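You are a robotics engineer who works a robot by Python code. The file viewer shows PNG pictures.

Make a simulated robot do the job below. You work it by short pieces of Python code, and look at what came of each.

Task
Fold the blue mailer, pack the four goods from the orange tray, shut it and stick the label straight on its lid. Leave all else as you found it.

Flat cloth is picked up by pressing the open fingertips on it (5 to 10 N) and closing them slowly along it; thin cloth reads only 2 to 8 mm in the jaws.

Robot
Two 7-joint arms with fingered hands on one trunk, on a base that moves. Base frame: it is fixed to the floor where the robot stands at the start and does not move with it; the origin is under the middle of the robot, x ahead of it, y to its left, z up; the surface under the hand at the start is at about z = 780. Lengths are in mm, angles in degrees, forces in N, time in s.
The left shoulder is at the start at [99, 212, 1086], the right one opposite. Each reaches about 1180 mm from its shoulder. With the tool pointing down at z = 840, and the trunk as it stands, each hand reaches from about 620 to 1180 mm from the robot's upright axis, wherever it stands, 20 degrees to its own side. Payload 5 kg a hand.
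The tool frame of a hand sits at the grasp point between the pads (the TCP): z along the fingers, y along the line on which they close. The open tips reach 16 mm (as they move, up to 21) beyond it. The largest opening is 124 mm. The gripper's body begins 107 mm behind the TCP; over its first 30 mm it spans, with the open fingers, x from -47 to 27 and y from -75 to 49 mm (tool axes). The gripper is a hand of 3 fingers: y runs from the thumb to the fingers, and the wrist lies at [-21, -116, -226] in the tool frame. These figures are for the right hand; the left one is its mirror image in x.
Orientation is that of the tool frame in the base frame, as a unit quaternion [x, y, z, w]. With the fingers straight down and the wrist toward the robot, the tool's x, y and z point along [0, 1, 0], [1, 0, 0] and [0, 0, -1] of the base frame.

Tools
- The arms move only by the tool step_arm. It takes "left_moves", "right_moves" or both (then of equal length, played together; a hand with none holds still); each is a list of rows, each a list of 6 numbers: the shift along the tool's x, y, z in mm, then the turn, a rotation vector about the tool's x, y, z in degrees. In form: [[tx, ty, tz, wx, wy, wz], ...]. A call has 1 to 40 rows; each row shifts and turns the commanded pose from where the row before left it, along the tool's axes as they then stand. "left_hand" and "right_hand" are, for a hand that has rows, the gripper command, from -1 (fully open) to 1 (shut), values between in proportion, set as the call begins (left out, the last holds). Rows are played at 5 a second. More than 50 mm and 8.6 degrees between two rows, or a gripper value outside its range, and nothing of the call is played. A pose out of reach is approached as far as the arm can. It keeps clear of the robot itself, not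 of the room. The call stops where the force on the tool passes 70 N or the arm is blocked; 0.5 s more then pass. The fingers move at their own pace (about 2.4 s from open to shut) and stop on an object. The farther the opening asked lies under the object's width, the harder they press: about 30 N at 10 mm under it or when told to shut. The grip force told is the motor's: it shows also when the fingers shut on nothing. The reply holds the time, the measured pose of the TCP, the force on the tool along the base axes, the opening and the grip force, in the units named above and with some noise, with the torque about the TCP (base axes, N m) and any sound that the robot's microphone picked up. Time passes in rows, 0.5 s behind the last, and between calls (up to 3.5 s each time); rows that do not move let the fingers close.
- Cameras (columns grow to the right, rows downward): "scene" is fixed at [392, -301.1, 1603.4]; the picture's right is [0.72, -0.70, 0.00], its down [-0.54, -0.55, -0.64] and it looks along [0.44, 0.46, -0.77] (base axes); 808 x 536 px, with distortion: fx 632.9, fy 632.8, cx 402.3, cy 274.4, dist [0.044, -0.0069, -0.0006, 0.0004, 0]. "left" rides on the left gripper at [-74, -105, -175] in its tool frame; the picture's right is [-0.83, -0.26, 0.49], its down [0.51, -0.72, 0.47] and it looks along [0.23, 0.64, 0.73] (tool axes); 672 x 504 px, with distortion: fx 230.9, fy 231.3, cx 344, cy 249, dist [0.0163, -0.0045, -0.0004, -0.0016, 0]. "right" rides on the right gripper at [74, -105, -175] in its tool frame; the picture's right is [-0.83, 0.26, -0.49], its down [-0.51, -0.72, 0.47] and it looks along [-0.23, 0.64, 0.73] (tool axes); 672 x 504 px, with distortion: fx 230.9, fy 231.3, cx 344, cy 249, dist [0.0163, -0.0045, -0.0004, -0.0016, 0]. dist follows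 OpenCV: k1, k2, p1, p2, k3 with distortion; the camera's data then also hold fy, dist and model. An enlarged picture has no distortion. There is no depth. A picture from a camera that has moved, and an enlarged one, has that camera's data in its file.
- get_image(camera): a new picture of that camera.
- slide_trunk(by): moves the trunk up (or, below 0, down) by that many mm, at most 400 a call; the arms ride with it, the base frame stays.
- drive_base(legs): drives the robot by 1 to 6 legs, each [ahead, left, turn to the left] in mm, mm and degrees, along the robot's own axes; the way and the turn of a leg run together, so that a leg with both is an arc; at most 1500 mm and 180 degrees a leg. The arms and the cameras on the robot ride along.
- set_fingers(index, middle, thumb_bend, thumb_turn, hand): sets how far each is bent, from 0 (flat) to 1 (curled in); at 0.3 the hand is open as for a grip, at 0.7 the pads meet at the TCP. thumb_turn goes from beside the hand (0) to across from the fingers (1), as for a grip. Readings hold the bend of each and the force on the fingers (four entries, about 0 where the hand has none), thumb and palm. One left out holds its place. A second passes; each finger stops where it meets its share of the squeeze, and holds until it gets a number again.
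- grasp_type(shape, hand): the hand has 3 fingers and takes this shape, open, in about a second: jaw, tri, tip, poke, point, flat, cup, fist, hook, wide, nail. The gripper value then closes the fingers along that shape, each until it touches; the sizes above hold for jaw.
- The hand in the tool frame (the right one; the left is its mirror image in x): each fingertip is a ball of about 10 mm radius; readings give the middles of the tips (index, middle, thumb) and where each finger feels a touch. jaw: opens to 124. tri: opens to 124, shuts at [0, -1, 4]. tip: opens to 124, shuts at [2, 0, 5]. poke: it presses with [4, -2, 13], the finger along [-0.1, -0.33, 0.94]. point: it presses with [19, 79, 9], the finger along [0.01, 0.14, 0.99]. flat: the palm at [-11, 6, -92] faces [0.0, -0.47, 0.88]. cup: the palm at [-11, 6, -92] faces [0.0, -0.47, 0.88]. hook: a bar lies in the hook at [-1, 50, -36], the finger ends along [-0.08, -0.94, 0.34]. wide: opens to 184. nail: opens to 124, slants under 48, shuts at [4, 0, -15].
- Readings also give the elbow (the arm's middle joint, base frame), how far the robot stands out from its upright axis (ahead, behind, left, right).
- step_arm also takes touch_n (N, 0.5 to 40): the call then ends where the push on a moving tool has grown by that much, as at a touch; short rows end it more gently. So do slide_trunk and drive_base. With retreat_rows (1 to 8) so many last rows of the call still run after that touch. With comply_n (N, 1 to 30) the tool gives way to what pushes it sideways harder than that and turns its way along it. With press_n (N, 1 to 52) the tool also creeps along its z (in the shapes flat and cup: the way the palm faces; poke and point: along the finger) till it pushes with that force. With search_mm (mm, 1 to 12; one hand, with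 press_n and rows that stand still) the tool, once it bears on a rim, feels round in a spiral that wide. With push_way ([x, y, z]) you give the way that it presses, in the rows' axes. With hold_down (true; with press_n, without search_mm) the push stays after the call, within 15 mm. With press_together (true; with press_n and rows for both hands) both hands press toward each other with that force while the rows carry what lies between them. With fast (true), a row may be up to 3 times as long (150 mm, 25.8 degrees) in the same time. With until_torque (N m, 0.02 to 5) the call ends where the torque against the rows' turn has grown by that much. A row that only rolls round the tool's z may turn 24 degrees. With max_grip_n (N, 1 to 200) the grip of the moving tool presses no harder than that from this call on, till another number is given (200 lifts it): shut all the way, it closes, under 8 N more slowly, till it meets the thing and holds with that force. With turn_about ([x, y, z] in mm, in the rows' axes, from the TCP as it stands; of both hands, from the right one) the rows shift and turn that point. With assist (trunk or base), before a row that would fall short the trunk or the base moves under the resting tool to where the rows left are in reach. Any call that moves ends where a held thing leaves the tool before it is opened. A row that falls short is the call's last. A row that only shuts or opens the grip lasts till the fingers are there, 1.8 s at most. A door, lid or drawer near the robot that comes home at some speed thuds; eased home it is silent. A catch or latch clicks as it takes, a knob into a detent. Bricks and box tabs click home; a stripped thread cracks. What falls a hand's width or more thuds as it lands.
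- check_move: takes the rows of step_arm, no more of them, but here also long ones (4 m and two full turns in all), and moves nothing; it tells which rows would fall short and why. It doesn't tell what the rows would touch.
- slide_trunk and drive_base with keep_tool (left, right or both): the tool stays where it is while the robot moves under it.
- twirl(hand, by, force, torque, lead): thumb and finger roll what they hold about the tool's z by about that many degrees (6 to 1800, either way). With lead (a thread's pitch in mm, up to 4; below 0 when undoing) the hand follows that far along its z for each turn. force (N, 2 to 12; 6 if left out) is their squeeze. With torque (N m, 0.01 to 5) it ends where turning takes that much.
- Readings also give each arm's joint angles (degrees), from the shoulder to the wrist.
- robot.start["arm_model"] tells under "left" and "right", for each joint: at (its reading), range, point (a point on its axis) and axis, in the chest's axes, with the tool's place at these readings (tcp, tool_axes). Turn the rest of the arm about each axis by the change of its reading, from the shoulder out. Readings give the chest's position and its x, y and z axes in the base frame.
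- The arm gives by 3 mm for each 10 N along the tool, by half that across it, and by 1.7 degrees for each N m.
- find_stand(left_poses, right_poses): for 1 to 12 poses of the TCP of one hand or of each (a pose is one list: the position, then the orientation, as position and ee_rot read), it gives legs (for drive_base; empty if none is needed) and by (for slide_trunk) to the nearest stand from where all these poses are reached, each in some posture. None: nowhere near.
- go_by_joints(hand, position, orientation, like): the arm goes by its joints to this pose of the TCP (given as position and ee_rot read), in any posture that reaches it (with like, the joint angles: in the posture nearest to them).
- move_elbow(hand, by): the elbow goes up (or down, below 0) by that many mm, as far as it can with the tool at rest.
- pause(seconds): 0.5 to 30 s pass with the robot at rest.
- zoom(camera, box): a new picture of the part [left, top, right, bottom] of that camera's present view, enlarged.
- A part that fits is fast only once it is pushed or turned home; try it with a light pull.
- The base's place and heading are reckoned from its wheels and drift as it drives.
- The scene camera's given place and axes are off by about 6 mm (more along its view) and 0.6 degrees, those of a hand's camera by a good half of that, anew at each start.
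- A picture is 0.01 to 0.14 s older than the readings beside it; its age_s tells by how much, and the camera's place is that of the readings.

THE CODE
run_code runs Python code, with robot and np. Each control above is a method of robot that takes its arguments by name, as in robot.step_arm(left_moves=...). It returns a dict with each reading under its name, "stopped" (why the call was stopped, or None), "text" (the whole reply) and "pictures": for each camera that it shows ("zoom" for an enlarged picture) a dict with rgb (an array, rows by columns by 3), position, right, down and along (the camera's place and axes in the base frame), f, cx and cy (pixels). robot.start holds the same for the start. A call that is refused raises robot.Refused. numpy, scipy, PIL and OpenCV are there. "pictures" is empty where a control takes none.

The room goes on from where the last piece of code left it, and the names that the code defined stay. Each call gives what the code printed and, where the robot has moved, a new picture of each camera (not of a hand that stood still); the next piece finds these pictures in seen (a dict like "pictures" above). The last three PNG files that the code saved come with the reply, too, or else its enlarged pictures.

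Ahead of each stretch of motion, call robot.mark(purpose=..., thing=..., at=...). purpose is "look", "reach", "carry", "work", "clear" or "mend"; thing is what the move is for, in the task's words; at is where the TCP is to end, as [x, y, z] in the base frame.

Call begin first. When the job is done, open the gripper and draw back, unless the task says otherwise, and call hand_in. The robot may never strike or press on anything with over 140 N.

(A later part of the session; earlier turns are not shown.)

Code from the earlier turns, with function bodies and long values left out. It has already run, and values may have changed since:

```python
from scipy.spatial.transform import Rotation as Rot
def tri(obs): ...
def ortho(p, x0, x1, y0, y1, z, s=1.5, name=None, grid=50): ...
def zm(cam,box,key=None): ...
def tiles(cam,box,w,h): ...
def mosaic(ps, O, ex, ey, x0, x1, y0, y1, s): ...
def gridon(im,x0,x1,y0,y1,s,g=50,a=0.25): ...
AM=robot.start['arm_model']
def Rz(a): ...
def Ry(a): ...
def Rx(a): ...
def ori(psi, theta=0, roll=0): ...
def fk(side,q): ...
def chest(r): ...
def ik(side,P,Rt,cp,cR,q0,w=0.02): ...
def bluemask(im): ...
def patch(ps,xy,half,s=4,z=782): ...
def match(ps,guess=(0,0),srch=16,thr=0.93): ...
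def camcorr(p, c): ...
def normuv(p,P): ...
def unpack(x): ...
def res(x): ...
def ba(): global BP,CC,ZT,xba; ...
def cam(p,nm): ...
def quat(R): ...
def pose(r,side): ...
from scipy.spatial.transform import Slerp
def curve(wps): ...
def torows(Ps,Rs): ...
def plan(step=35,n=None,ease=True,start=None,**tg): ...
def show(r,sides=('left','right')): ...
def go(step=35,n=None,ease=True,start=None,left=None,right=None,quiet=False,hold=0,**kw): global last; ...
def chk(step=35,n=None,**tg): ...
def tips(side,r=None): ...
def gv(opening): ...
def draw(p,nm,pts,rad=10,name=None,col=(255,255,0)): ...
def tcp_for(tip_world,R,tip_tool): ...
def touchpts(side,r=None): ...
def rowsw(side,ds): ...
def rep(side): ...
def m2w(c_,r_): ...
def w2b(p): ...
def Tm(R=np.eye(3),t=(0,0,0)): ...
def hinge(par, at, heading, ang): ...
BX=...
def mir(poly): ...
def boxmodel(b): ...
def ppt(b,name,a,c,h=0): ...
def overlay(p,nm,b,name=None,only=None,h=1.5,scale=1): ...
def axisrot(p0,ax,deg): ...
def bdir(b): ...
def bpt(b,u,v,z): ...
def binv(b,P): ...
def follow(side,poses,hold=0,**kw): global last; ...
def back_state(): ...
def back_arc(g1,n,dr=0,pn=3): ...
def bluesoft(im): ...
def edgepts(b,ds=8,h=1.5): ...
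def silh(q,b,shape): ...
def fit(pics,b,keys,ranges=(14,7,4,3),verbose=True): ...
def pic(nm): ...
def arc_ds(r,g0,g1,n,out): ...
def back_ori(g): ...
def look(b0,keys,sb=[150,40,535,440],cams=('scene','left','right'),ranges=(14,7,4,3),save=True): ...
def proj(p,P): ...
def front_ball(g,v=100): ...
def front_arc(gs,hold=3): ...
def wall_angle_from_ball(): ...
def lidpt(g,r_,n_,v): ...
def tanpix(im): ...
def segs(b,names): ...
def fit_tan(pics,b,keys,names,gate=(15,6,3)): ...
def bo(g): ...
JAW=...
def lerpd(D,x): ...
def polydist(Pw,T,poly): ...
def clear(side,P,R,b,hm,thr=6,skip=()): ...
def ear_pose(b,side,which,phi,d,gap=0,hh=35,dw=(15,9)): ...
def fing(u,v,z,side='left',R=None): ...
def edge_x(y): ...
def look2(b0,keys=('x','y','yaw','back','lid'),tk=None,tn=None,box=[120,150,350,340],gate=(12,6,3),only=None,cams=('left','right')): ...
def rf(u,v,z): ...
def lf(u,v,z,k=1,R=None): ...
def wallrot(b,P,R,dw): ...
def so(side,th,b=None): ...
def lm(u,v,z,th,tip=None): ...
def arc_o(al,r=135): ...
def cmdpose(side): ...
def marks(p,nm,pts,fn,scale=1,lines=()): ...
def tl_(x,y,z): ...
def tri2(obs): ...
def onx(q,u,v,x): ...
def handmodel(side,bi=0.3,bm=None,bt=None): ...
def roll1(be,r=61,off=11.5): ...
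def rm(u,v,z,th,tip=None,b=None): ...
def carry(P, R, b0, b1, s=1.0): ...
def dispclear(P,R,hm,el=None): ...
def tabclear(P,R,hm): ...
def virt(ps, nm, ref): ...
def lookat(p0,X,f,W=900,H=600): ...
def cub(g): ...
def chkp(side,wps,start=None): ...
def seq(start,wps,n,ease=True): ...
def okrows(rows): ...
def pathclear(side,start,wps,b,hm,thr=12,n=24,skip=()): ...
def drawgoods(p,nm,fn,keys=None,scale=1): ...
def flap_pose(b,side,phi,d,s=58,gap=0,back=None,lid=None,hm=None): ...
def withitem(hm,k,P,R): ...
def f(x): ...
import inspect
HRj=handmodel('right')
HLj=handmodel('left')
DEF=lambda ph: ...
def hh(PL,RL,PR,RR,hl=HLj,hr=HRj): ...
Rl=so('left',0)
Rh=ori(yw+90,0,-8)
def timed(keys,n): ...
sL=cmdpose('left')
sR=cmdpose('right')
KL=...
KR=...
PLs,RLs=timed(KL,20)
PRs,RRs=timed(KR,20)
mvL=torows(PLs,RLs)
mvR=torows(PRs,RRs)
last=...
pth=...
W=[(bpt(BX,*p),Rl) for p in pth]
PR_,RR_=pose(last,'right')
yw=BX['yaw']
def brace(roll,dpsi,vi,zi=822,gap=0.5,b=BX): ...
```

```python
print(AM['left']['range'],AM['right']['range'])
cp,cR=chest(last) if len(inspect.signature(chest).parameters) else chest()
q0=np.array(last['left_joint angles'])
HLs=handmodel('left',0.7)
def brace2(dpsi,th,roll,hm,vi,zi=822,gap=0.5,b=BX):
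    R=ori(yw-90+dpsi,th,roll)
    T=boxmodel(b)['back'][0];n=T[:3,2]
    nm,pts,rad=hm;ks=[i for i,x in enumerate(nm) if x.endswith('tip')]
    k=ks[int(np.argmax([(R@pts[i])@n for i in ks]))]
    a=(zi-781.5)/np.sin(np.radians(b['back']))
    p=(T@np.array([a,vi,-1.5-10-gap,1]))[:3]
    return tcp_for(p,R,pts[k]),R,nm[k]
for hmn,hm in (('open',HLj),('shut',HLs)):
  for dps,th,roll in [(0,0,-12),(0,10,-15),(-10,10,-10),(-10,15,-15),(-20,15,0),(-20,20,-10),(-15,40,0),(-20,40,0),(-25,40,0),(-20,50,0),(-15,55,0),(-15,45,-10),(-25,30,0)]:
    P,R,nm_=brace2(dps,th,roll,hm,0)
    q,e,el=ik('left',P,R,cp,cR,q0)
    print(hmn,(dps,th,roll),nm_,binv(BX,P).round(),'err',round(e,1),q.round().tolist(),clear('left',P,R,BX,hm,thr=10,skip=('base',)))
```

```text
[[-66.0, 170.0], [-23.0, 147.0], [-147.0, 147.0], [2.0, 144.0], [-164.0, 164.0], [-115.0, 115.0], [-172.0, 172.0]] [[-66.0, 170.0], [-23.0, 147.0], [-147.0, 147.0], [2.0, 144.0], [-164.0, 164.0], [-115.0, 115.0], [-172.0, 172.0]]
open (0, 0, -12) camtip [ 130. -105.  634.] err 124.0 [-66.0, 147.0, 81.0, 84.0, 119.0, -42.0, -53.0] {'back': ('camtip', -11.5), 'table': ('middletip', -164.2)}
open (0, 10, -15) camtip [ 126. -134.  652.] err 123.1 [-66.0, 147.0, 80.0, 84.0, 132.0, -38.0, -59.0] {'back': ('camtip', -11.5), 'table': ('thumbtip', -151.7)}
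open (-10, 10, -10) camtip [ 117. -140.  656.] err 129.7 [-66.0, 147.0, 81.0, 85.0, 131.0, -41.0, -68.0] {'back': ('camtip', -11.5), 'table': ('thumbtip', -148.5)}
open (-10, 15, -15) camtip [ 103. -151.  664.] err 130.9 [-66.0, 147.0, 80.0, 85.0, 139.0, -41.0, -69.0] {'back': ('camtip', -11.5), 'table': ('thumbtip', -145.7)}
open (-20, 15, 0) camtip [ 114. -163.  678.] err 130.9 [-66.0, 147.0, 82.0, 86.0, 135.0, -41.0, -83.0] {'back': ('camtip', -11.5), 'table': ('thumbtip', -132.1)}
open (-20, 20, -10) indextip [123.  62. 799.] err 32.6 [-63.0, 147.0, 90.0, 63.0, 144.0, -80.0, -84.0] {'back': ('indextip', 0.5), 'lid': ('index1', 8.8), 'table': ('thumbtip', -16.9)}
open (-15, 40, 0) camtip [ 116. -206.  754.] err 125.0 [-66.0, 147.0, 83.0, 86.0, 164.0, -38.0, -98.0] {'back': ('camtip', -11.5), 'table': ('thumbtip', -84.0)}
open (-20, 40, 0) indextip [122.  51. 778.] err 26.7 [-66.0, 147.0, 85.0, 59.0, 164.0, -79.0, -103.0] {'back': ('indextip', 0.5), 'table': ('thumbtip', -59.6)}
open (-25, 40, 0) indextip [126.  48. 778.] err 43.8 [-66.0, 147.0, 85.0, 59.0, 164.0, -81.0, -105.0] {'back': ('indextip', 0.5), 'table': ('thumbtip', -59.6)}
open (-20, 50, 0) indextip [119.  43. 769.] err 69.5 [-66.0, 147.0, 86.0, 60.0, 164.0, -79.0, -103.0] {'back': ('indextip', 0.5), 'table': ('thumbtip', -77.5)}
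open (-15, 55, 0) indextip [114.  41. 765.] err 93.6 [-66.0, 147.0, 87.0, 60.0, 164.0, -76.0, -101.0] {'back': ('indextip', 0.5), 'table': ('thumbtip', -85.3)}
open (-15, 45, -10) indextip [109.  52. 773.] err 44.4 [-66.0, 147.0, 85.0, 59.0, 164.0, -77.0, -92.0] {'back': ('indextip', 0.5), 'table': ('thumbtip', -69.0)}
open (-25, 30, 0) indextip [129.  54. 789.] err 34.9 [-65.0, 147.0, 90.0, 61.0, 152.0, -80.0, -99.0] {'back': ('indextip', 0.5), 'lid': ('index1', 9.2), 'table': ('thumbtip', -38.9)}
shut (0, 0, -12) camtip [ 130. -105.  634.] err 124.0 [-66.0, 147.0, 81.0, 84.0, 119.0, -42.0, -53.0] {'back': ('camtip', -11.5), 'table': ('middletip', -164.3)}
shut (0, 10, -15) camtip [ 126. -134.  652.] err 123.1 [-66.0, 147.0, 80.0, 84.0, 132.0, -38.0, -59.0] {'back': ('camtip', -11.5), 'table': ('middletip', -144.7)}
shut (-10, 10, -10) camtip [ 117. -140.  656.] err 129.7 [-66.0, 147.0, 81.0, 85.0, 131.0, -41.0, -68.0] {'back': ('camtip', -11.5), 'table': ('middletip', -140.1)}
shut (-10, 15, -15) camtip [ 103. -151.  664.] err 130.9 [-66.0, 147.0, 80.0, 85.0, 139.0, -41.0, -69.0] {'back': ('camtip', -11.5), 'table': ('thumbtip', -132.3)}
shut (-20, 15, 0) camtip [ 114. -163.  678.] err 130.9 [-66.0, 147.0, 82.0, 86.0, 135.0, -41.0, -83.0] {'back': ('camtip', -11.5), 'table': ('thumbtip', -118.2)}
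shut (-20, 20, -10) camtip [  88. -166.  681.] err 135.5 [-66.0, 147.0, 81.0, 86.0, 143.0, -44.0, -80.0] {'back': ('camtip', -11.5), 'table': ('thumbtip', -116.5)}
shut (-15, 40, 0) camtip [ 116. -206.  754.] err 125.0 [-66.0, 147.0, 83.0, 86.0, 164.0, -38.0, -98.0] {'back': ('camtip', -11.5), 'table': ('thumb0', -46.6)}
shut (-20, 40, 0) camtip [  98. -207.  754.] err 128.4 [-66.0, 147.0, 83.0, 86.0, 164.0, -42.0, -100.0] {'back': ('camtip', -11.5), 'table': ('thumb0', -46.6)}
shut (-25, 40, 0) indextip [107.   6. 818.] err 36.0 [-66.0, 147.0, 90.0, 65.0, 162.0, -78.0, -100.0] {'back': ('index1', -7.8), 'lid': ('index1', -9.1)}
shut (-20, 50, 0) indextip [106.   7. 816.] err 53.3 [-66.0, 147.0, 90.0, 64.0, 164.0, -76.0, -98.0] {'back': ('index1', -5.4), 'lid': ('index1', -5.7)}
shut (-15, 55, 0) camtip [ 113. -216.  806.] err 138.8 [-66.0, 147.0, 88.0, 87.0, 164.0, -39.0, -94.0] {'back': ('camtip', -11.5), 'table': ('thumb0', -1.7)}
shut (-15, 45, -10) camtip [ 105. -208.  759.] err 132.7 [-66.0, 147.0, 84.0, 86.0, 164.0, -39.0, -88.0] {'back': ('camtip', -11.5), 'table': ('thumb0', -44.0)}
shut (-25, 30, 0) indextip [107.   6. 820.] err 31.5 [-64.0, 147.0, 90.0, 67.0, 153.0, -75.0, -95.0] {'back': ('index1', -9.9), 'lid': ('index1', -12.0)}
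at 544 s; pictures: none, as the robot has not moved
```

```python
def brace2(dpsi,th,roll,hm,vi,zi=822,gap=0.5,b=BX):
    R=ori(yw-90+dpsi,th,roll)
    T=boxmodel(b)['back'][0]
    nm,pts,rad=hm;k=nm.index('indextip')
    a=(zi-781.5)/np.sin(np.radians(b['back']))
    p=(T@np.array([a,vi,-1.5-10-gap,1]))[:3]
    return tcp_for(p,R,pts[k]),R
res=[]
for hmn,hm in (('open',HLj),('half',handmodel('left',0.51))):
 for vi in (0,30,60):
  for dps in (4,0,-5,-10,-15):
   for th in (0,10,20,35):
    for roll in (-6,-12,-18):
     P,R=brace2(dps,th,roll,hm,vi,826)
     c=clear('left',P,R,BX,hm,thr=6,skip=('base',))
     bad=[k for k,v in c.items() if v[1]<(3 if k!='back' else 0.3)]
     if bad: continue
     q,e,el=ik('left',P,R,cp,cR,q0)
     res.append((round(q[1]+e,1),hmn,vi,(dps,th,roll),binv(BX,P).round().tolist(),round(e,1),q.round().tolist(),c))
res.sort(key=lambda x:x[0])
for r_ in res[:30]: print(r_)
```

```text
(np.float64(139.6), 'half', 60, (4, 20, -18), [98.0, 99.0, 813.0], np.float64(0.0), [-59.0, 140.0, 82.0, 71.0, 151.0, -65.0, -68.0], {'back': ('indextip', 0.5), 'lid': ('index1', 4.8), 'oL': ('thumbtip', 5.3)})
(np.float64(140.4), 'open', 60, (4, 10, -18), [96.0, 131.0, 814.0], np.float64(0.0), [-55.0, 140.0, 79.0, 70.0, 144.0, -70.0, -64.0], {'back': ('indextip', 0.5), 'lid': ('index1', 3.2)})
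(np.float64(141.8), 'half', 60, (0, 20, -18), [101.0, 98.0, 813.0], np.float64(0.0), [-59.0, 142.0, 82.0, 68.0, 151.0, -70.0, -70.0], {'back': ('indextip', 0.5), 'lid': ('index1', 4.8)})
(np.float64(142.1), 'open', 30, (4, 10, -18), [96.0, 101.0, 814.0], np.float64(0.0), [-55.0, 142.0, 79.0, 71.0, 144.0, -68.0, -62.0], {'back': ('indextip', 0.5), 'lid': ('index1', 3.2)})
(np.float64(142.6), 'half', 60, (4, 10, -18), [100.0, 100.0, 820.0], np.float64(0.0), [-55.0, 143.0, 80.0, 70.0, 143.0, -69.0, -62.0], {'back': ('indextip', 0.5), 'lid': ('index1', 5.1)})
(np.float64(142.7), 'open', 60, (0, 10, -18), [101.0, 131.0, 814.0], np.float64(0.0), [-56.0, 143.0, 80.0, 66.0, 144.0, -75.0, -67.0], {'back': ('indextip', 0.5), 'lid': ('index1', 4.2)})
(np.float64(143.5), 'half', 30, (0, 20, -18), [101.0, 68.0, 813.0], np.float64(0.0), [-59.0, 143.0, 83.0, 68.0, 150.0, -68.0, -68.0], {'back': ('indextip', 0.5), 'lid': ('index1', 4.8)})
(np.float64(143.9), 'open', 60, (4, 0, -18), [100.0, 132.0, 826.0], np.float64(0.0), [-52.0, 144.0, 78.0, 68.0, 137.0, -75.0, -59.0], {'back': ('indextip', 0.5), 'lid': ('index1', 3.6)})
(np.float64(144.0), 'open', 0, (4, 10, -18), [96.0, 71.0, 814.0], np.float64(0.0), [-56.0, 144.0, 80.0, 71.0, 143.0, -67.0, -60.0], {'back': ('indextip', 0.5), 'lid': ('index1', 3.2)})
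(np.float64(144.3), 'open', 30, (0, 10, -18), [101.0, 101.0, 814.0], np.float64(0.0), [-56.0, 144.0, 80.0, 67.0, 144.0, -73.0, -65.0], {'back': ('indextip', 0.5), 'lid': ('index1', 4.2)})
(np.float64(144.6), 'half', 60, (0, 10, -18), [103.0, 99.0, 820.0], np.float64(0.0), [-56.0, 145.0, 81.0, 67.0, 143.0, -73.0, -65.0], {'back': ('indextip', 0.5), 'lid': ('index1', 4.7)})
(np.float64(144.7), 'half', 60, (-5, 20, -18), [104.0, 98.0, 813.0], np.float64(0.0), [-60.0, 145.0, 83.0, 63.0, 151.0, -76.0, -73.0], {'back': ('indextip', 0.5), 'lid': ('index1', 4.7)})
(np.float64(145.3), 'half', 0, (0, 20, -18), [101.0, 38.0, 813.0], np.float64(0.0), [-60.0, 145.0, 83.0, 69.0, 150.0, -66.0, -67.0], {'back': ('indextip', 0.5), 'lid': ('index1', 4.8)})
(np.float64(145.6), 'open', 60, (-5, 10, -18), [107.0, 130.0, 814.0], np.float64(0.0), [-56.0, 146.0, 81.0, 61.0, 144.0, -80.0, -71.0], {'back': ('indextip', 0.5), 'lid': ('index1', 5.5)})
(np.float64(145.7), 'open', 30, (4, 0, -18), [100.0, 102.0, 826.0], np.float64(0.0), [-53.0, 146.0, 79.0, 69.0, 136.0, -74.0, -56.0], {'back': ('indextip', 0.5), 'lid': ('index1', 3.6)})
(np.float64(145.9), 'open', 60, (0, 0, -18), [105.0, 131.0, 826.0], np.float64(0.0), [-53.0, 146.0, 79.0, 65.0, 137.0, -79.0, -62.0], {'back': ('indextip', 0.5), 'lid': ('index1', 4.3)})
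(np.float64(145.9), 'open', 60, (-10, 10, -12), [114.0, 128.0, 815.0], np.float64(0.0), [-56.0, 146.0, 81.0, 62.0, 143.0, -80.0, -77.0], {'back': ('indextip', 0.5), 'lid': ('index1', 3.9)})
(np.float64(146.1), 'half', 60, (4, 0, -18), [102.0, 100.0, 826.0], np.float64(0.0), [-53.0, 146.0, 79.0, 68.0, 136.0, -74.0, -56.0], {'back': ('indextip', 0.5), 'lid': ('index1', 5.2)})
(np.float64(146.2), 'open', 0, (0, 10, -18), [101.0, 71.0, 814.0], np.float64(0.0), [-56.0, 146.0, 81.0, 68.0, 143.0, -71.0, -63.0], {'back': ('indextip', 0.5), 'lid': ('index1', 4.2)})
(np.float64(146.3), 'half', 30, (-5, 20, -18), [104.0, 68.0, 813.0], np.float64(0.0), [-60.0, 146.0, 84.0, 64.0, 150.0, -74.0, -71.0], {'back': ('indextip', 0.5), 'lid': ('index1', 4.7)})
(np.float64(146.4), 'half', 30, (0, 10, -18), [103.0, 69.0, 820.0], np.float64(0.0), [-56.0, 146.0, 81.0, 67.0, 143.0, -72.0, -63.0], {'back': ('indextip', 0.5), 'lid': ('index1', 4.7)})
(np.float64(147.1), 'half', 60, (-5, 10, -18), [106.0, 98.0, 820.0], np.float64(0.1), [-57.0, 147.0, 83.0, 63.0, 142.0, -79.0, -68.0], {'back': ('indextip', 0.5), 'lid': ('index1', 4.1)})
(np.float64(147.2), 'open', 30, (-5, 10, -18), [107.0, 100.0, 814.0], np.float64(0.2), [-59.0, 147.0, 86.0, 62.0, 140.0, -80.0, -67.0], {'back': ('indextip', 0.5), 'lid': ('index1', 5.5)})
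(np.float64(148.3), 'open', 0, (4, 0, -18), [100.0, 72.0, 826.0], np.float64(1.3), [-58.0, 147.0, 89.0, 70.0, 128.0, -76.0, -51.0], {'back': ('indextip', 0.5), 'lid': ('index1', 3.6)})
(np.float64(148.3), 'open', 30, (-10, 10, -12), [114.0, 98.0, 815.0], np.float64(1.3), [-60.0, 147.0, 89.0, 63.0, 136.0, -80.0, -73.0], {'back': ('indextip', 0.5), 'lid': ('index1', 3.9)})
(np.float64(148.4), 'open', 30, (0, 0, -18), [105.0, 101.0, 826.0], np.float64(1.4), [-58.0, 147.0, 89.0, 66.0, 129.0, -81.0, -57.0], {'back': ('indextip', 0.5), 'lid': ('index1', 4.3)})
(np.float64(149.2), 'half', 60, (0, 0, -18), [105.0, 99.0, 826.0], np.float64(2.2), [-58.0, 147.0, 90.0, 66.0, 128.0, -81.0, -57.0], {'back': ('indextip', 0.5), 'lid': ('index1', 4.4)})
(np.float64(149.4), 'open', 60, (-10, 0, -12), [117.0, 128.0, 827.0], np.float64(2.4), [-58.0, 147.0, 90.0, 64.0, 127.0, -84.0, -69.0], {'back': ('indextip', 0.5), 'lid': ('index1', 3.0)})
(np.float64(149.8), 'half', 60, (-10, 20, -18), [107.0, 97.0, 813.0], np.float64(2.8), [-63.0, 147.0, 90.0, 59.0, 146.0, -83.0, -74.0], {'back': ('indextip', 0.5), 'lid': ('index1', 4.5)})
(np.float64(150.5), 'half', 30, (4, 0, -18), [102.0, 70.0, 826.0], np.float64(3.5), [-58.0, 147.0, 90.0, 70.0, 127.0, -76.0, -51.0], {'back': ('indextip', 0.5), 'eBL': ('thumb0', 5.5), 'lid': ('index1', 5.2)})
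at 544 s; pictures: none, as the robot has not moved
```

```python
HRs=handmodel('right',0.69);HRh=handmodel('right',0.51)
def bstate(beta,phi,b=None,back=None):
    b=b or BX;bk=b['back'] if back is None else back
    return dict(b,back=bk,lid=beta-bk,tuck=phi)
def pinch_pose(bb,t,th,v=0):
    R=ori(bb['yaw'],th);return tcp_for(ppt(bb,'tuck',t,v),R,(0,-0.5,4.5)),R
TH_TIP=np.array([0,-40,4.5])
def thumb_pose(bb,t,th,v=0,gap=0,r=9.5,tip=None):
    R=ori(bb['yaw'],th);return tcp_for(ppt(bb,'tuck',t,v,-1.5-r-gap),R,TH_TIP if tip is None else tip),R
PB,RB=brace2(4,10,-18,HLj,6,825)
S1=[(84,0,4),(86,10,28),(87,25,40),(88,45,51),(88,65,61),(88,92,72)]
W1=[]
for be,ph,th in S1:
    bb=bstate(be,ph);P,R=pinch_pose(bb,47,th);W1.append((P,R));print((be,ph,th),binv(BX,P).round(),clear('right',P,R,bb,HRs,thr=15),hh(PB,RB,P,R,HLj,HRs))
S2=[(86,52,52),(92,72,49),(100,88,46),(115,97,43),(135,101,39),(150,101,37),(160,99,36)]
W2=[]
for be,ph,t in S2:
    bb=bstate(be,ph);P,R=thumb_pose(bb,t,10);W2.append((P,R));print((be,ph,t),binv(BX,P).round(),clear('right',P,R,bb,HRh,thr=15),hh(PB,RB,P,R,HLj,HRh),'tip',binv(BX,ppt(bb,'tuck',68.3,0)).round())
app=[(bpt(BX,-35,10,900),Rh),(bpt(BX,-35,0,1020),ori(yw+45,4)),(bpt(BX,20,0,1105),ori(yw,4)),(bpt(BX,100,0,1100),ori(yw,4))]
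print(chkp('right',app+W1,start=cmdpose('right')))
print(chkp('right',app+W1[-1:]+W2,start=cmdpose('right')))
q=np.array(last['right_joint angles'])
for P,R in app+W1+W2:
    q,e,el=ik('right',P,R,cp,cR,q);print(q.round().tolist(),round(e,1),el.round())
```

```text
(84, 0, 4) [ 108.    0. 1056.] {'tuck': ('thumbtip', 0.4)} (131, 'palm0', 'indextip')
(86, 10, 28) [  91.   -0. 1056.] {'tuck': ('thumbtip', -0.2)} (135, 'palmtip', 'thumbtip')
(87, 25, 40) [  75.    0. 1053.] {'tuck': ('thumbtip', 0.1)} (134, 'palmtip', 'thumbtip')
(88, 45, 51) [  57.   -0. 1043.] {'tuck': ('thumbtip', 0.5)} (131, 'palmtip', 'thumbtip')
(88, 65, 61) [  47.   -0. 1029.] {'tuck': ('middletip', 0.5)} (124, 'palmtip', 'thumbtip')
(88, 92, 72) [  41.   -0. 1007.] {'tuck': ('indextip', -0.2)} (110, 'palmtip', 'thumbtip')
(86, 52, 52) [ 105.   -0. 1059.] {'tuck': ('thumbtip', -0.5)} (140, 'palmtip', 'thumbtip') tip [  47.   -0. 1051.]
(92, 72, 49) [  77.   -0. 1041.] {'tuck': ('thumbtip', -0.5)} (123, 'palm0', 'indextip') tip [  16.   -0. 1024.]
(100, 88, 46) [  53.   -0. 1019.] {'tuck': ('thumbtip', -0.5)} (106, 'palmtip', 'indextip') tip [ -6.  -0. 994.]
(115, 97, 43) [ 20.  -0. 989.] {'tuck': ('thumbtip', -0.5)} (94, 'palmtip', 'indextip') tip [-34.  -0. 955.]
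(135, 101, 39) [-11.  -0. 947.] {'lid': ('middletip', 12.5), 'tuck': ('thumbtip', -0.5)} (91, 'palmtip', 'indextip') tip [-57.  -0. 905.]
(150, 101, 37) [-26.  -0. 911.] {'lid': ('middletip', 0.5), 'tuck': ('thumbtip', -0.5)} (85, 'index1', 'indextip') tip [-65.   0. 866.]
(160, 99, 36) [-32.  -0. 885.] {'front': ('thumbtip', 13.4), 'lid': ('middletip', -9.7), 'tuck': ('thumbtip', -0.5)} (80, 'index1', 'middle0') tip [-66.   0. 840.]
12 rows: every row is in reach
18 rows: every row is in reach
[113.0, 38.0, -70.0, 112.0, 90.0, -67.0, -21.0] 0.0 [ 486. -208. 1018.]
[124.0, 40.0, -70.0, 119.0, 75.0, -74.0, 36.0] 0.0 [ 483. -222. 1098.]
[144.0, 31.0, -83.0, 110.0, 70.0, -93.0, 79.0] 0.0 [ 501. -153. 1236.]
[141.0, 28.0, -82.0, 99.0, 67.0, -90.0, 70.0] 0.0 [ 518. -132. 1213.]
[138.0, 28.0, -84.0, 100.0, 63.0, -87.0, 72.0] 0.0 [ 523. -135. 1189.]
[133.0, 32.0, -84.0, 116.0, 35.0, -89.0, 83.0] 0.0 [ 516. -163. 1149.]
[127.0, 33.0, -84.0, 123.0, 18.0, -93.0, 86.0] 0.0 [ 517. -168. 1110.]
[75.0, 8.0, -37.0, 128.0, -24.0, -85.0, 34.0] 0.0 [422.  17. 745.]
[70.0, 11.0, -41.0, 129.0, -34.0, -74.0, 41.0] 0.0 [384. -11. 717.]
[65.0, 16.0, -45.0, 128.0, -50.0, -63.0, 54.0] 0.0 [348. -48. 700.]
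[91.0, -15.0, -13.0, 104.0, -15.0, -115.0, 10.0] 0.1 [491. 194. 858.]
[86.0, -20.0, -11.0, 109.0, -22.0, -115.0, 4.0] 0.1 [461. 232. 834.]
[82.0, -22.0, -12.0, 113.0, -25.0, -115.0, 2.0] 0.1 [437. 244. 812.]
[76.0, -23.0, -14.0, 119.0, -27.0, -115.0, 1.0] 0.1 [405. 252. 781.]
[70.0, -19.0, -19.0, 124.0, -25.0, -115.0, 5.0] 0.1 [374. 227. 741.]
[67.0, -12.0, -24.0, 126.0, -20.0, -115.0, 13.0] 0.0 [364. 174. 712.]
[65.0, -7.0, -27.0, 127.0, -16.0, -114.0, 18.0] 0.0 [357. 135. 699.]
at 546 s; pictures: scene, left
```

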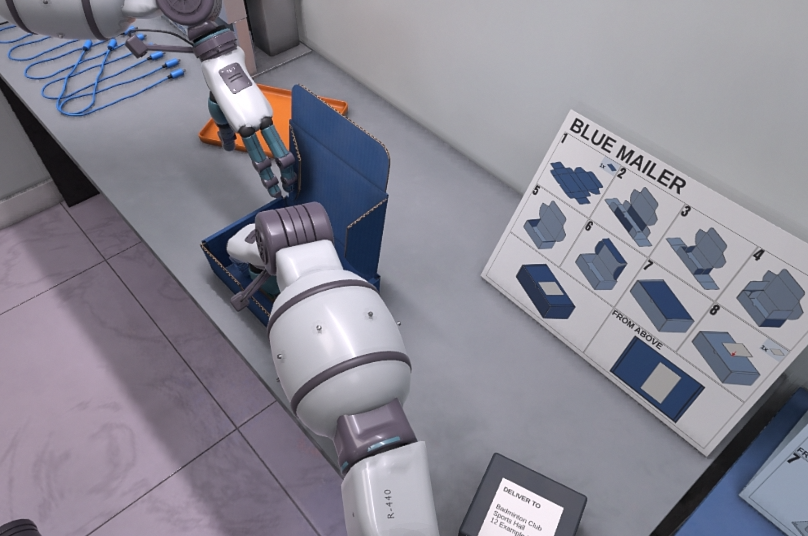

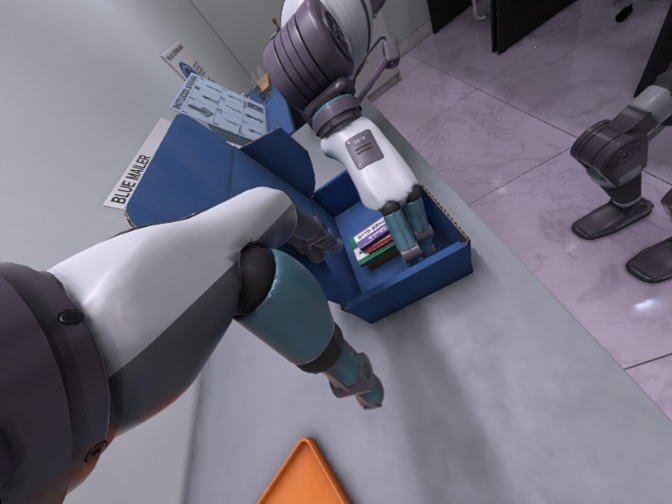

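```python
sL=cmdpose('left');sR=cmdpose('right');print(sL[0],sR[0])
def mixR(Ra,Rb,t): return Slerp([0,1],Rot.from_matrix([Ra,Rb]))(t).as_matrix()
PB,RB=brace2(4,10,-18,HLj,6,825,gap=2.0)
KL=[(0,sL[0],sL[1]),(1.7,bpt(BX,37,161,924),Rl),(3.3,bpt(BX,30,192,924),Rl),(5.3,bpt(BX,52,236,920),Rl),(8.5,bpt(BX,128,236,895),mixR(Rl,RB,0.45)),(11.5,bpt(BX,135,170,850),RB),(15,bpt(BX,115,92,820),RB),(18,PB,RB)]
KR=[(0,sR[0],sR[1]),(2.5,sR[0]+[0,0,0.5],sR[1]),(3.7,bpt(BX,-30,14,808),Rh),(6.7,bpt(BX,-38,10,900),Rh),(11,bpt(BX,-40,3,1020),ori(yw+45,4,-3)),(15,bpt(BX,15,3,1103),ori(yw+3,4)),(18,bpt(BX,103,3,1103),ori(yw,4))]
N=24
PLs,RLs=timed(KL,N);PRs,RRs=timed(KR,N)
for i in range(N+1):
    print(i,binv(BX,PLs[i]).round(),binv(BX,PRs[i]).round(),hh(PLs[i],RLs[i],PRs[i],RRs[i])[0],clear('left',PLs[i],RLs[i],dict(BX,dL=85),HLj,thr=10,skip=('base',)),clear('right',PRs[i],RRs[i],BX,HRj,thr=12,skip=('base',)))
mvL=torows(PLs,RLs);mvR=torows(PRs,RRs);print(okrows(mvL),okrows(mvR))
print(robot.check_move(left_moves=mvL,right_moves=mvR)['text'])
```

```text
[761.5 436.3 922.8] [676.4 304.  782.1]
0 [ 53. 147. 923.] [-29.  13. 782.] 58 {'dL': ('index2', -2.7)} {'table': ('indextip', -13.7)}
1 [ 45. 151. 924.] [-29.  13. 782.] 54 {'dL': ('index2', -4.2)} {'table': ('indextip', -13.6)}
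2 [ 38. 159. 924.] [-29.  13. 782.] 54 {'dL': ('index2', -7.4)} {'table': ('indextip', -13.5)}
3 [ 34. 170. 924.] [-29.  13. 782.] 58 {'dL': ('index1', -5.5)} {'table': ('indextip', -13.3)}
4 [ 30. 186. 924.] [-29.  13. 789.] 64 {'dL': ('middle2', -12.0)} {'table': ('indextip', -6.5)}
5 [ 32. 203. 924.] [-30.  14. 809.] 62 {'dL': ('middle0', -3.3)} {}
6 [ 40. 224. 922.] [-32.  14. 830.] 69 {} {}
7 [ 51. 236. 920.] [-34.  12. 854.] 81 {} {}
8 [ 67. 236. 917.] [-37.  11. 878.] 93 {} {}
9 [ 90. 236. 912.] [-38.  10. 901.] 111 {} {}
10 [112. 236. 905.] [-39.   9. 924.] 128 {} {}
11 [126. 236. 898.] [-39.   7. 946.] 142 {} {}
12 [130. 232. 889.] [-40.   6. 967.] 151 {} {}
13 [132. 217. 877.] [-40.   4. 988.] 157 {} {}
14 [134. 197. 864.] [ -40.    3. 1008.] 163 {} {}
15 [135. 176. 853.] [ -40.    3. 1026.] 173 {} {}
16 [134. 158. 845.] [ -35.    3. 1046.] 177 {} {}
17 [131. 138. 837.] [ -26.    3. 1067.] 177 {} {}
18 [126. 119. 830.] [ -14.    3. 1085.] 179 {} {}
19 [120. 102. 824.] [   0.    3. 1098.] 182 {} {}
20 [115.  92. 820.] [  15.    3. 1103.] 182 {} {}
21 [111.  86. 817.] [  32.    3. 1103.] 178 {} {}
22 [106.  82. 815.] [  53.    3. 1103.] 175 {} {}
23 [102.  78. 814.] [  77.    3. 1103.] 176 {'back': ('indextip', 6.3), 'lid': ('index1', 8.9), 'table': ('thumbtip', 9.8)} {}
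24 [ 97.  77. 813.] [ 103.    3. 1103.] 175 {'back': ('indextip', 2.0), 'lid': ('index1', 4.9), 'table': ('thumbtip', 9.3)} {}
True True
every row is in reach
left fingertips at the last pose, as now bent (base frame): [[802.0, 296.0, 824.0], [826.0, 295.0, 816.0], [797.0, 436.0, 800.0]]
right fingertips at the last pose, as now bent (base frame): [[874.0, 298.0, 1102.0], [880.0, 274.0, 1103.0], [738.0, 294.0, 1097.0]]
at 548 s; pictures: scene
```

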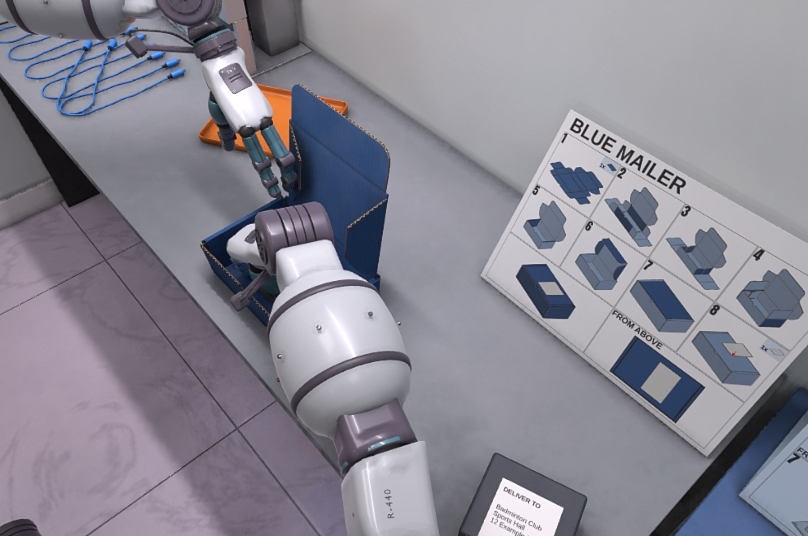

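```python
robot.mark(purpose='reach',thing='tuck flap of the lid (left hand to brace the back wall)',at=PRs[-1].round().tolist())
last=robot.step_arm(left_moves=mvL,right_moves=mvR);show(last);print(last['left_elbow'],last['right_elbow'])
b1=look2(dict(BX,dL=90),keys=('x','y','yaw','back','lid','tuck'),box=[180,80,420,380],only=['lid','tuck','dL','dR','back','front'])
```

```text
t 554.5 stopped: None
left [804.6 364.5 812.4] y [0.1, -0.98, 0.16] z [-0.29, -0.18, -0.94] F [-0.2, -0.6, -0.5] open 122.9 ff [0.0, 0.0, 0.0, 0.0, 0.0, 0.0] q [-53.0, 144.0, 76.0, 71.0, 146.0, -66.0, -62.0]
    tips [[801.7, 294.7, 822.8], [824.9, 292.9, 813.6], [797.1, 435.3, 798.9]] bend [0.3, 0.3, 0.3, 0.97]
right [ 808.2  290.7 1100.6] y [1.0, -0.02, 0.07] z [0.07, -0.0, -1.0] F [-0.6, 0.0, -0.3] open 117.6 ff [0.0, 0.0, 0.1, 0.1, 0.0, 0.1] q [135.0, 26.0, -74.0, 98.0, 62.0, -95.0, 67.0]
    tips [[877.2, 299.0, 1100.7], [880.8, 273.2, 1100.8], [736.6, 292.3, 1094.0]] bend [0.31, 0.3, 0.33, 0.97]
  > left joints allow a turn about the tool's z of: [10.0, -120.0]
  > right joints allow a turn about the tool's z of: [140.0, -170.0]
[503.0, 738.1, 1090.4] [537.3, -118.9, 1168.2]
{'x': '705.0±0.1', 'y': '291.5±0.1', 'yaw': '-1.4±0.1', 'back': '82.1±0.4', 'lid': '1.1±0.6', 'tuck': '1.9±0.6'} n 503 med 0.81
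at 555 s; pictures: scene, right, left, a.png, b.png, c.png
```

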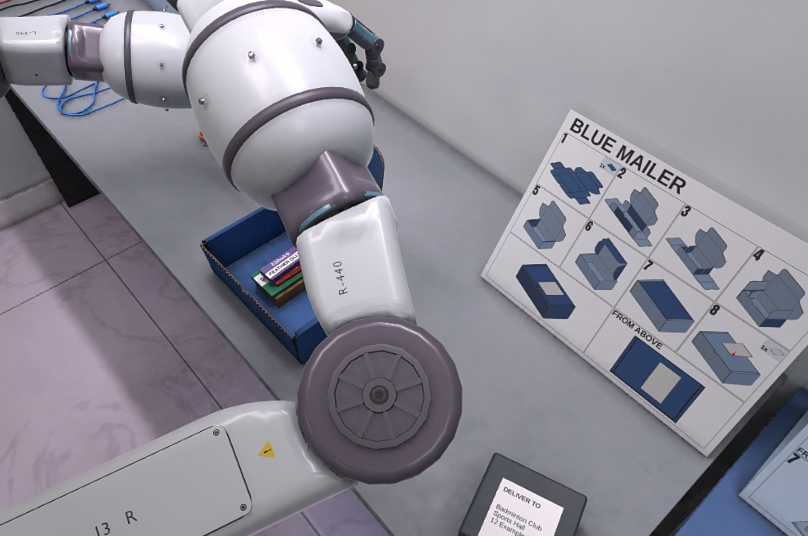

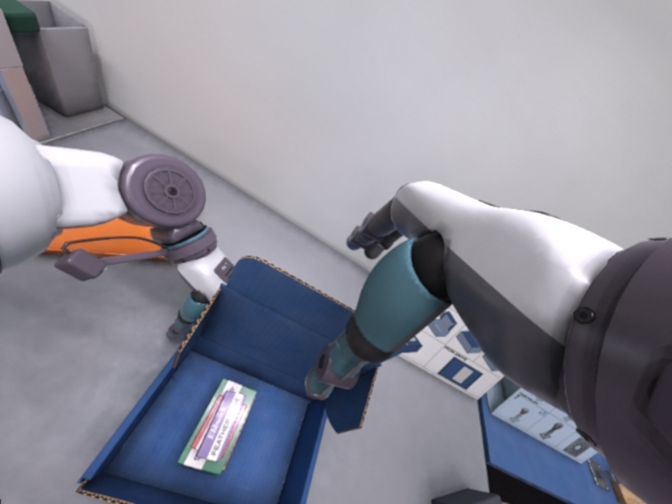

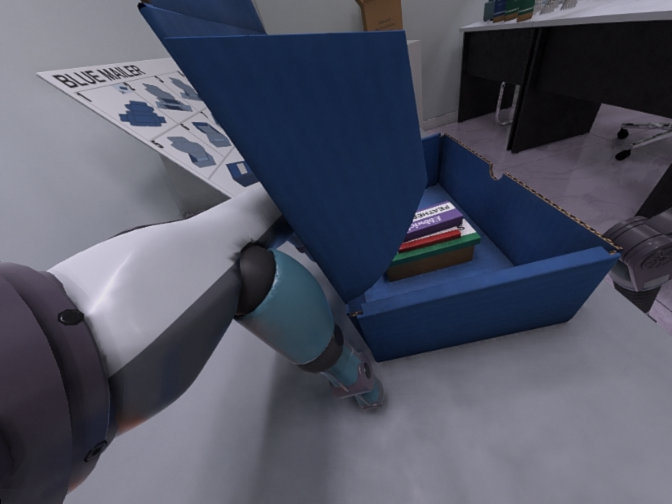

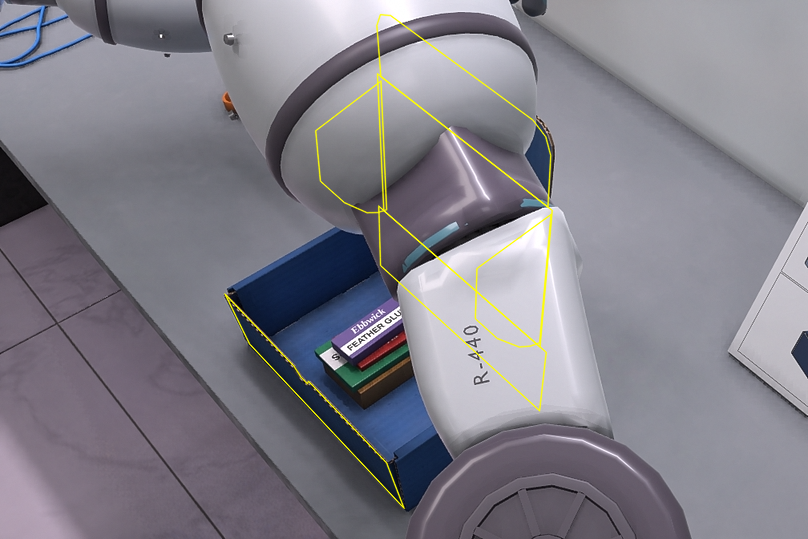

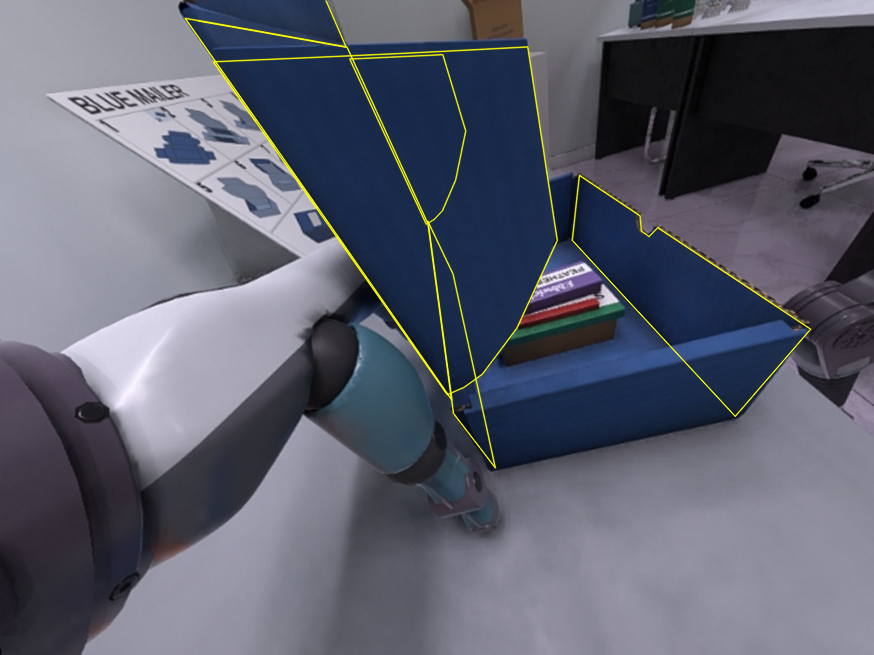

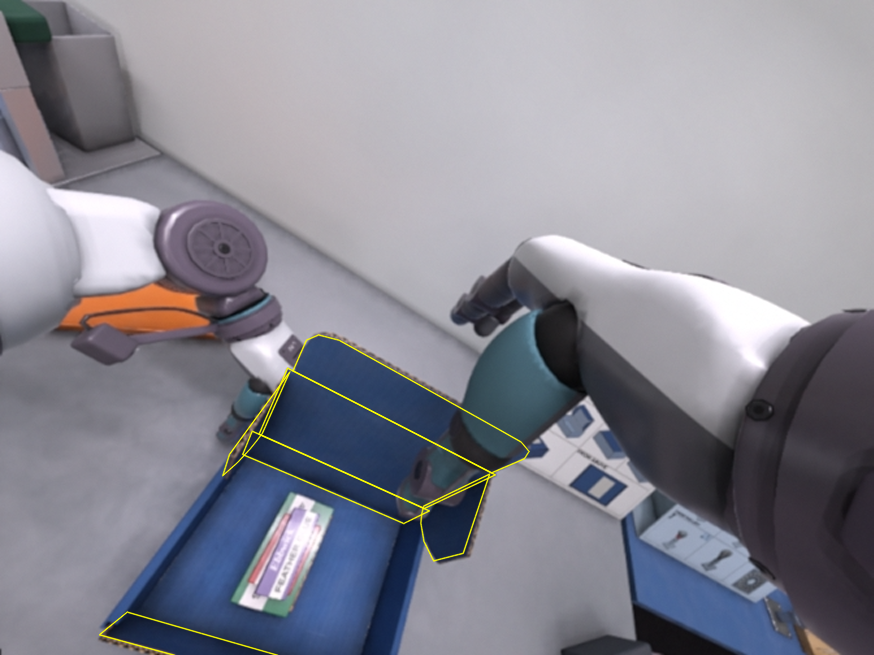

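```python
BX.update(x=705.2,y=291.0,yaw=-1.3,back=82,lid=1.8,dL=89,dR=94,tuck=0);yw=BX['yaw']
bb=bstate(84.3,0.5);P0,R0p=pinch_pose(bb,47,5,v=3);print(binv(BX,P0))
robot.mark(purpose='reach',thing='tuck flap of the lid',at=P0.round().tolist())
go(right=[(P0,R0p)],n=7,hold=6,right_hand=1,max_grip_n=30,start={'right':cmdpose('right')})
rep('right')
b1=look2(dict(BX),keys=('x','y','yaw','back','lid','tuck'),box=[180,80,420,380],only=['lid','tuck','dL','dR','back','front'])
```

```text
[ 106.5    3.  1056.1]
t 557.8 stopped: None
right [ 812.2  292.5 1057.2] y [1.0, -0.03, 0.08] z [0.08, -0.0, -1.0] F [-0.4, 0.2, 0.0] open 41.4 ff [0.1, 0.0, 0.0, 0.0, 0.1, 0.0] q [132.0, 27.0, -76.0, 101.0, 58.0, -93.0, 70.0]
    tips [[839.9, 300.0, 1054.2], [840.9, 276.8, 1053.8], [779.7, 292.8, 1050.9]] bend [0.58, 0.57, 0.55, 1.0]
  > right joints allow a turn about the tool's z of: [130.0, -210.0]
t 557.8 stopped: None
right [ 812.2  292.5 1057.2] y [1.0, -0.03, 0.08] z [0.08, -0.0, -1.0] F [-0.4, 0.2, 0.0] open 41.4 ff [0.1, 0.0, 0.0, 0.0, 0.1, 0.0] q [132.0, 27.0, -76.0, 101.0, 58.0, -93.0, 70.0]
    tips [[839.9, 300.0, 1054.2], [840.9, 276.8, 1053.8], [779.7, 292.8, 1050.9]] bend [0.58, 0.57, 0.55, 1.0]
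  > right joints allow a turn about the tool's z of: [130.0, -210.0]
touch tool None world [] mean [-0.09, 0.07, -0.09] tips [[8.2, 27.2, 5.2], [-14.9, 28.7, 5.7], [-0.6, -32.9, 3.7]]
{'x': '705.0±0.1', 'y': '291.2±0.1', 'yaw': '-1.3±0.1', 'back': '81.8±0.4', 'lid': '1.3±0.6', 'tuck': '-0.1±0.7'} n 505 med 0.75
at 558 s; pictures: scene, right, a.png, b.png, c.png
```

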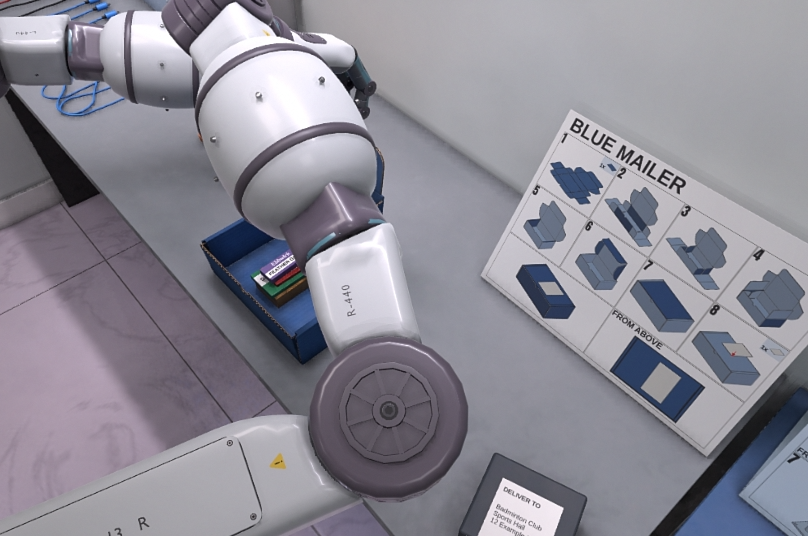

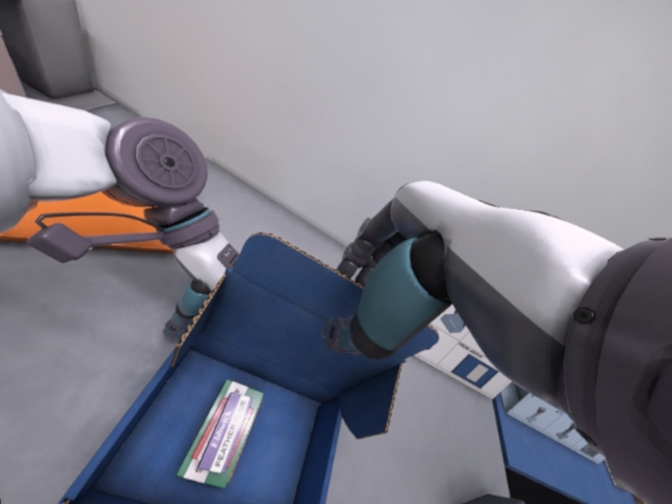

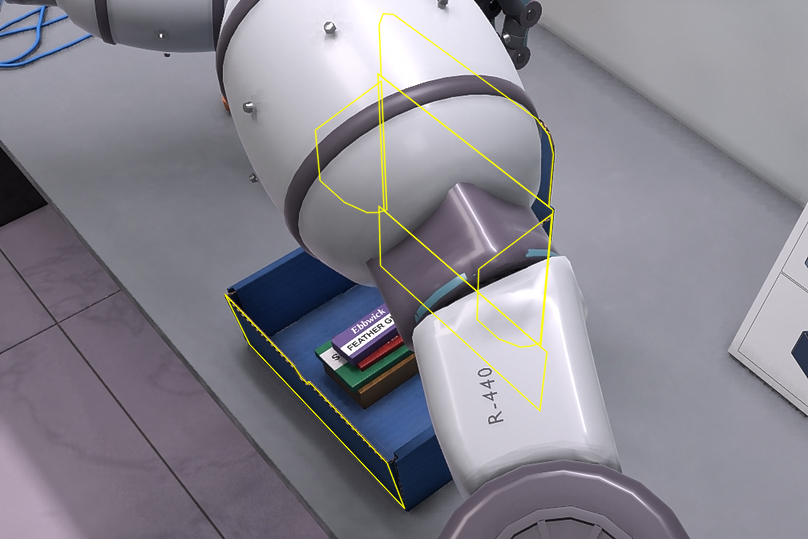

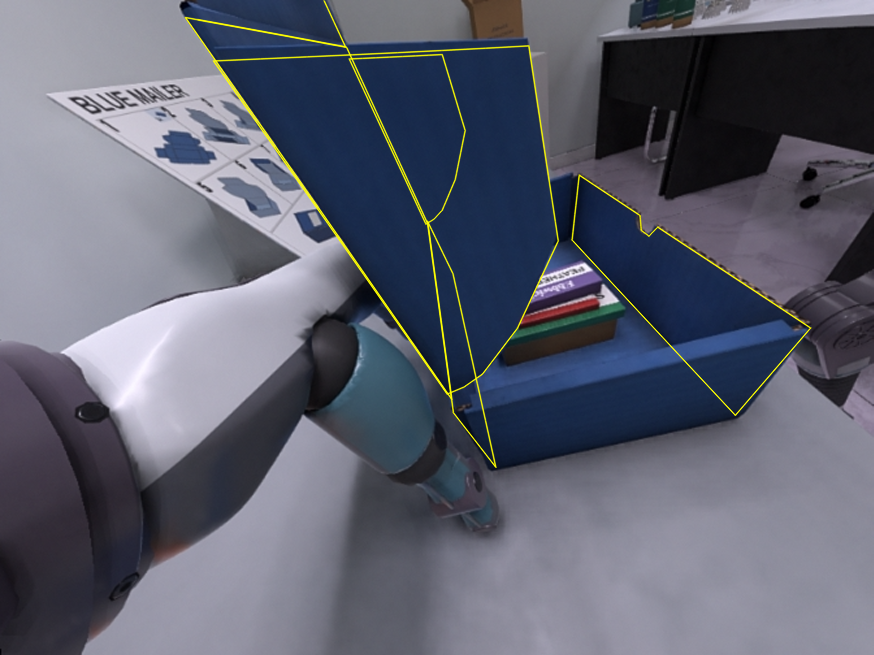

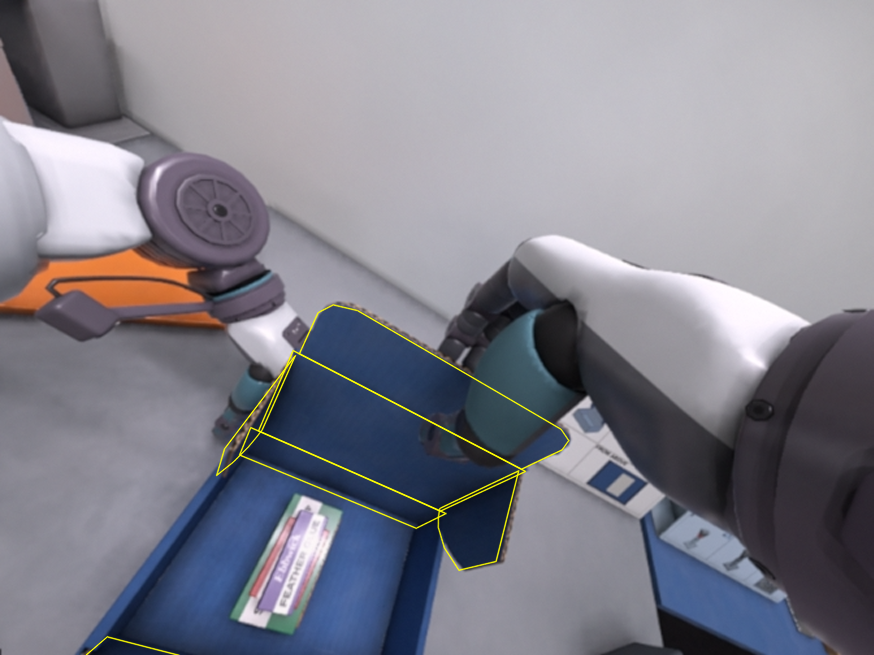

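```python
last=robot.pause(seconds=1.0);rep('right');print(last['right_grip_force'] if 'right_grip_force' in last else [k for k in last if 'grip' in k])
b1=look2(dict(BX),keys=('x','y','yaw','back','lid','tuck'),box=[180,80,420,380],only=['lid','tuck','dL','dR','back','front'])
```

```text
t 560.1 stopped: None
right [ 812.2  292.4 1056.9] y [1.0, -0.03, 0.08] z [0.08, -0.0, -1.0] F [-0.4, 0.1, 0.3] open 0.1 ff [19.2, 8.8, 0.0, 0.0, 28.1, 0.1] q [132.0, 27.0, -76.0, 101.0, 58.0, -93.0, 70.0]
    tips [[815.8, 300.6, 1052.5], [816.1, 277.2, 1052.3], [799.9, 292.9, 1053.3]] bend [0.7, 0.71, 0.68, 1.0]
touch tool [[7.8, -2.7, 4.0], [-14.4, -3.7, 3.0], [-0.4, -6.2, 4.2]] world [[810.0, 300.3, 1052.7], [808.4, 278.1, 1053.6], [806.3, 292.2, 1052.2]] mean [-0.01, -0.13, -0.02] tips [[8.3, 3.0, 4.7], [-15.1, 3.9, 4.9], [0.2, -12.6, 2.6]]
[]
{'x': '705.9±0.1', 'y': '291.0±0.1', 'yaw': '-1.3±0.1', 'back': '82.0±0.4', 'lid': '3.0±0.6', 'tuck': '0.1±0.7'} n 485 med 0.75
at 560 s; pictures: scene, right, a.png, b.png, c.png
```

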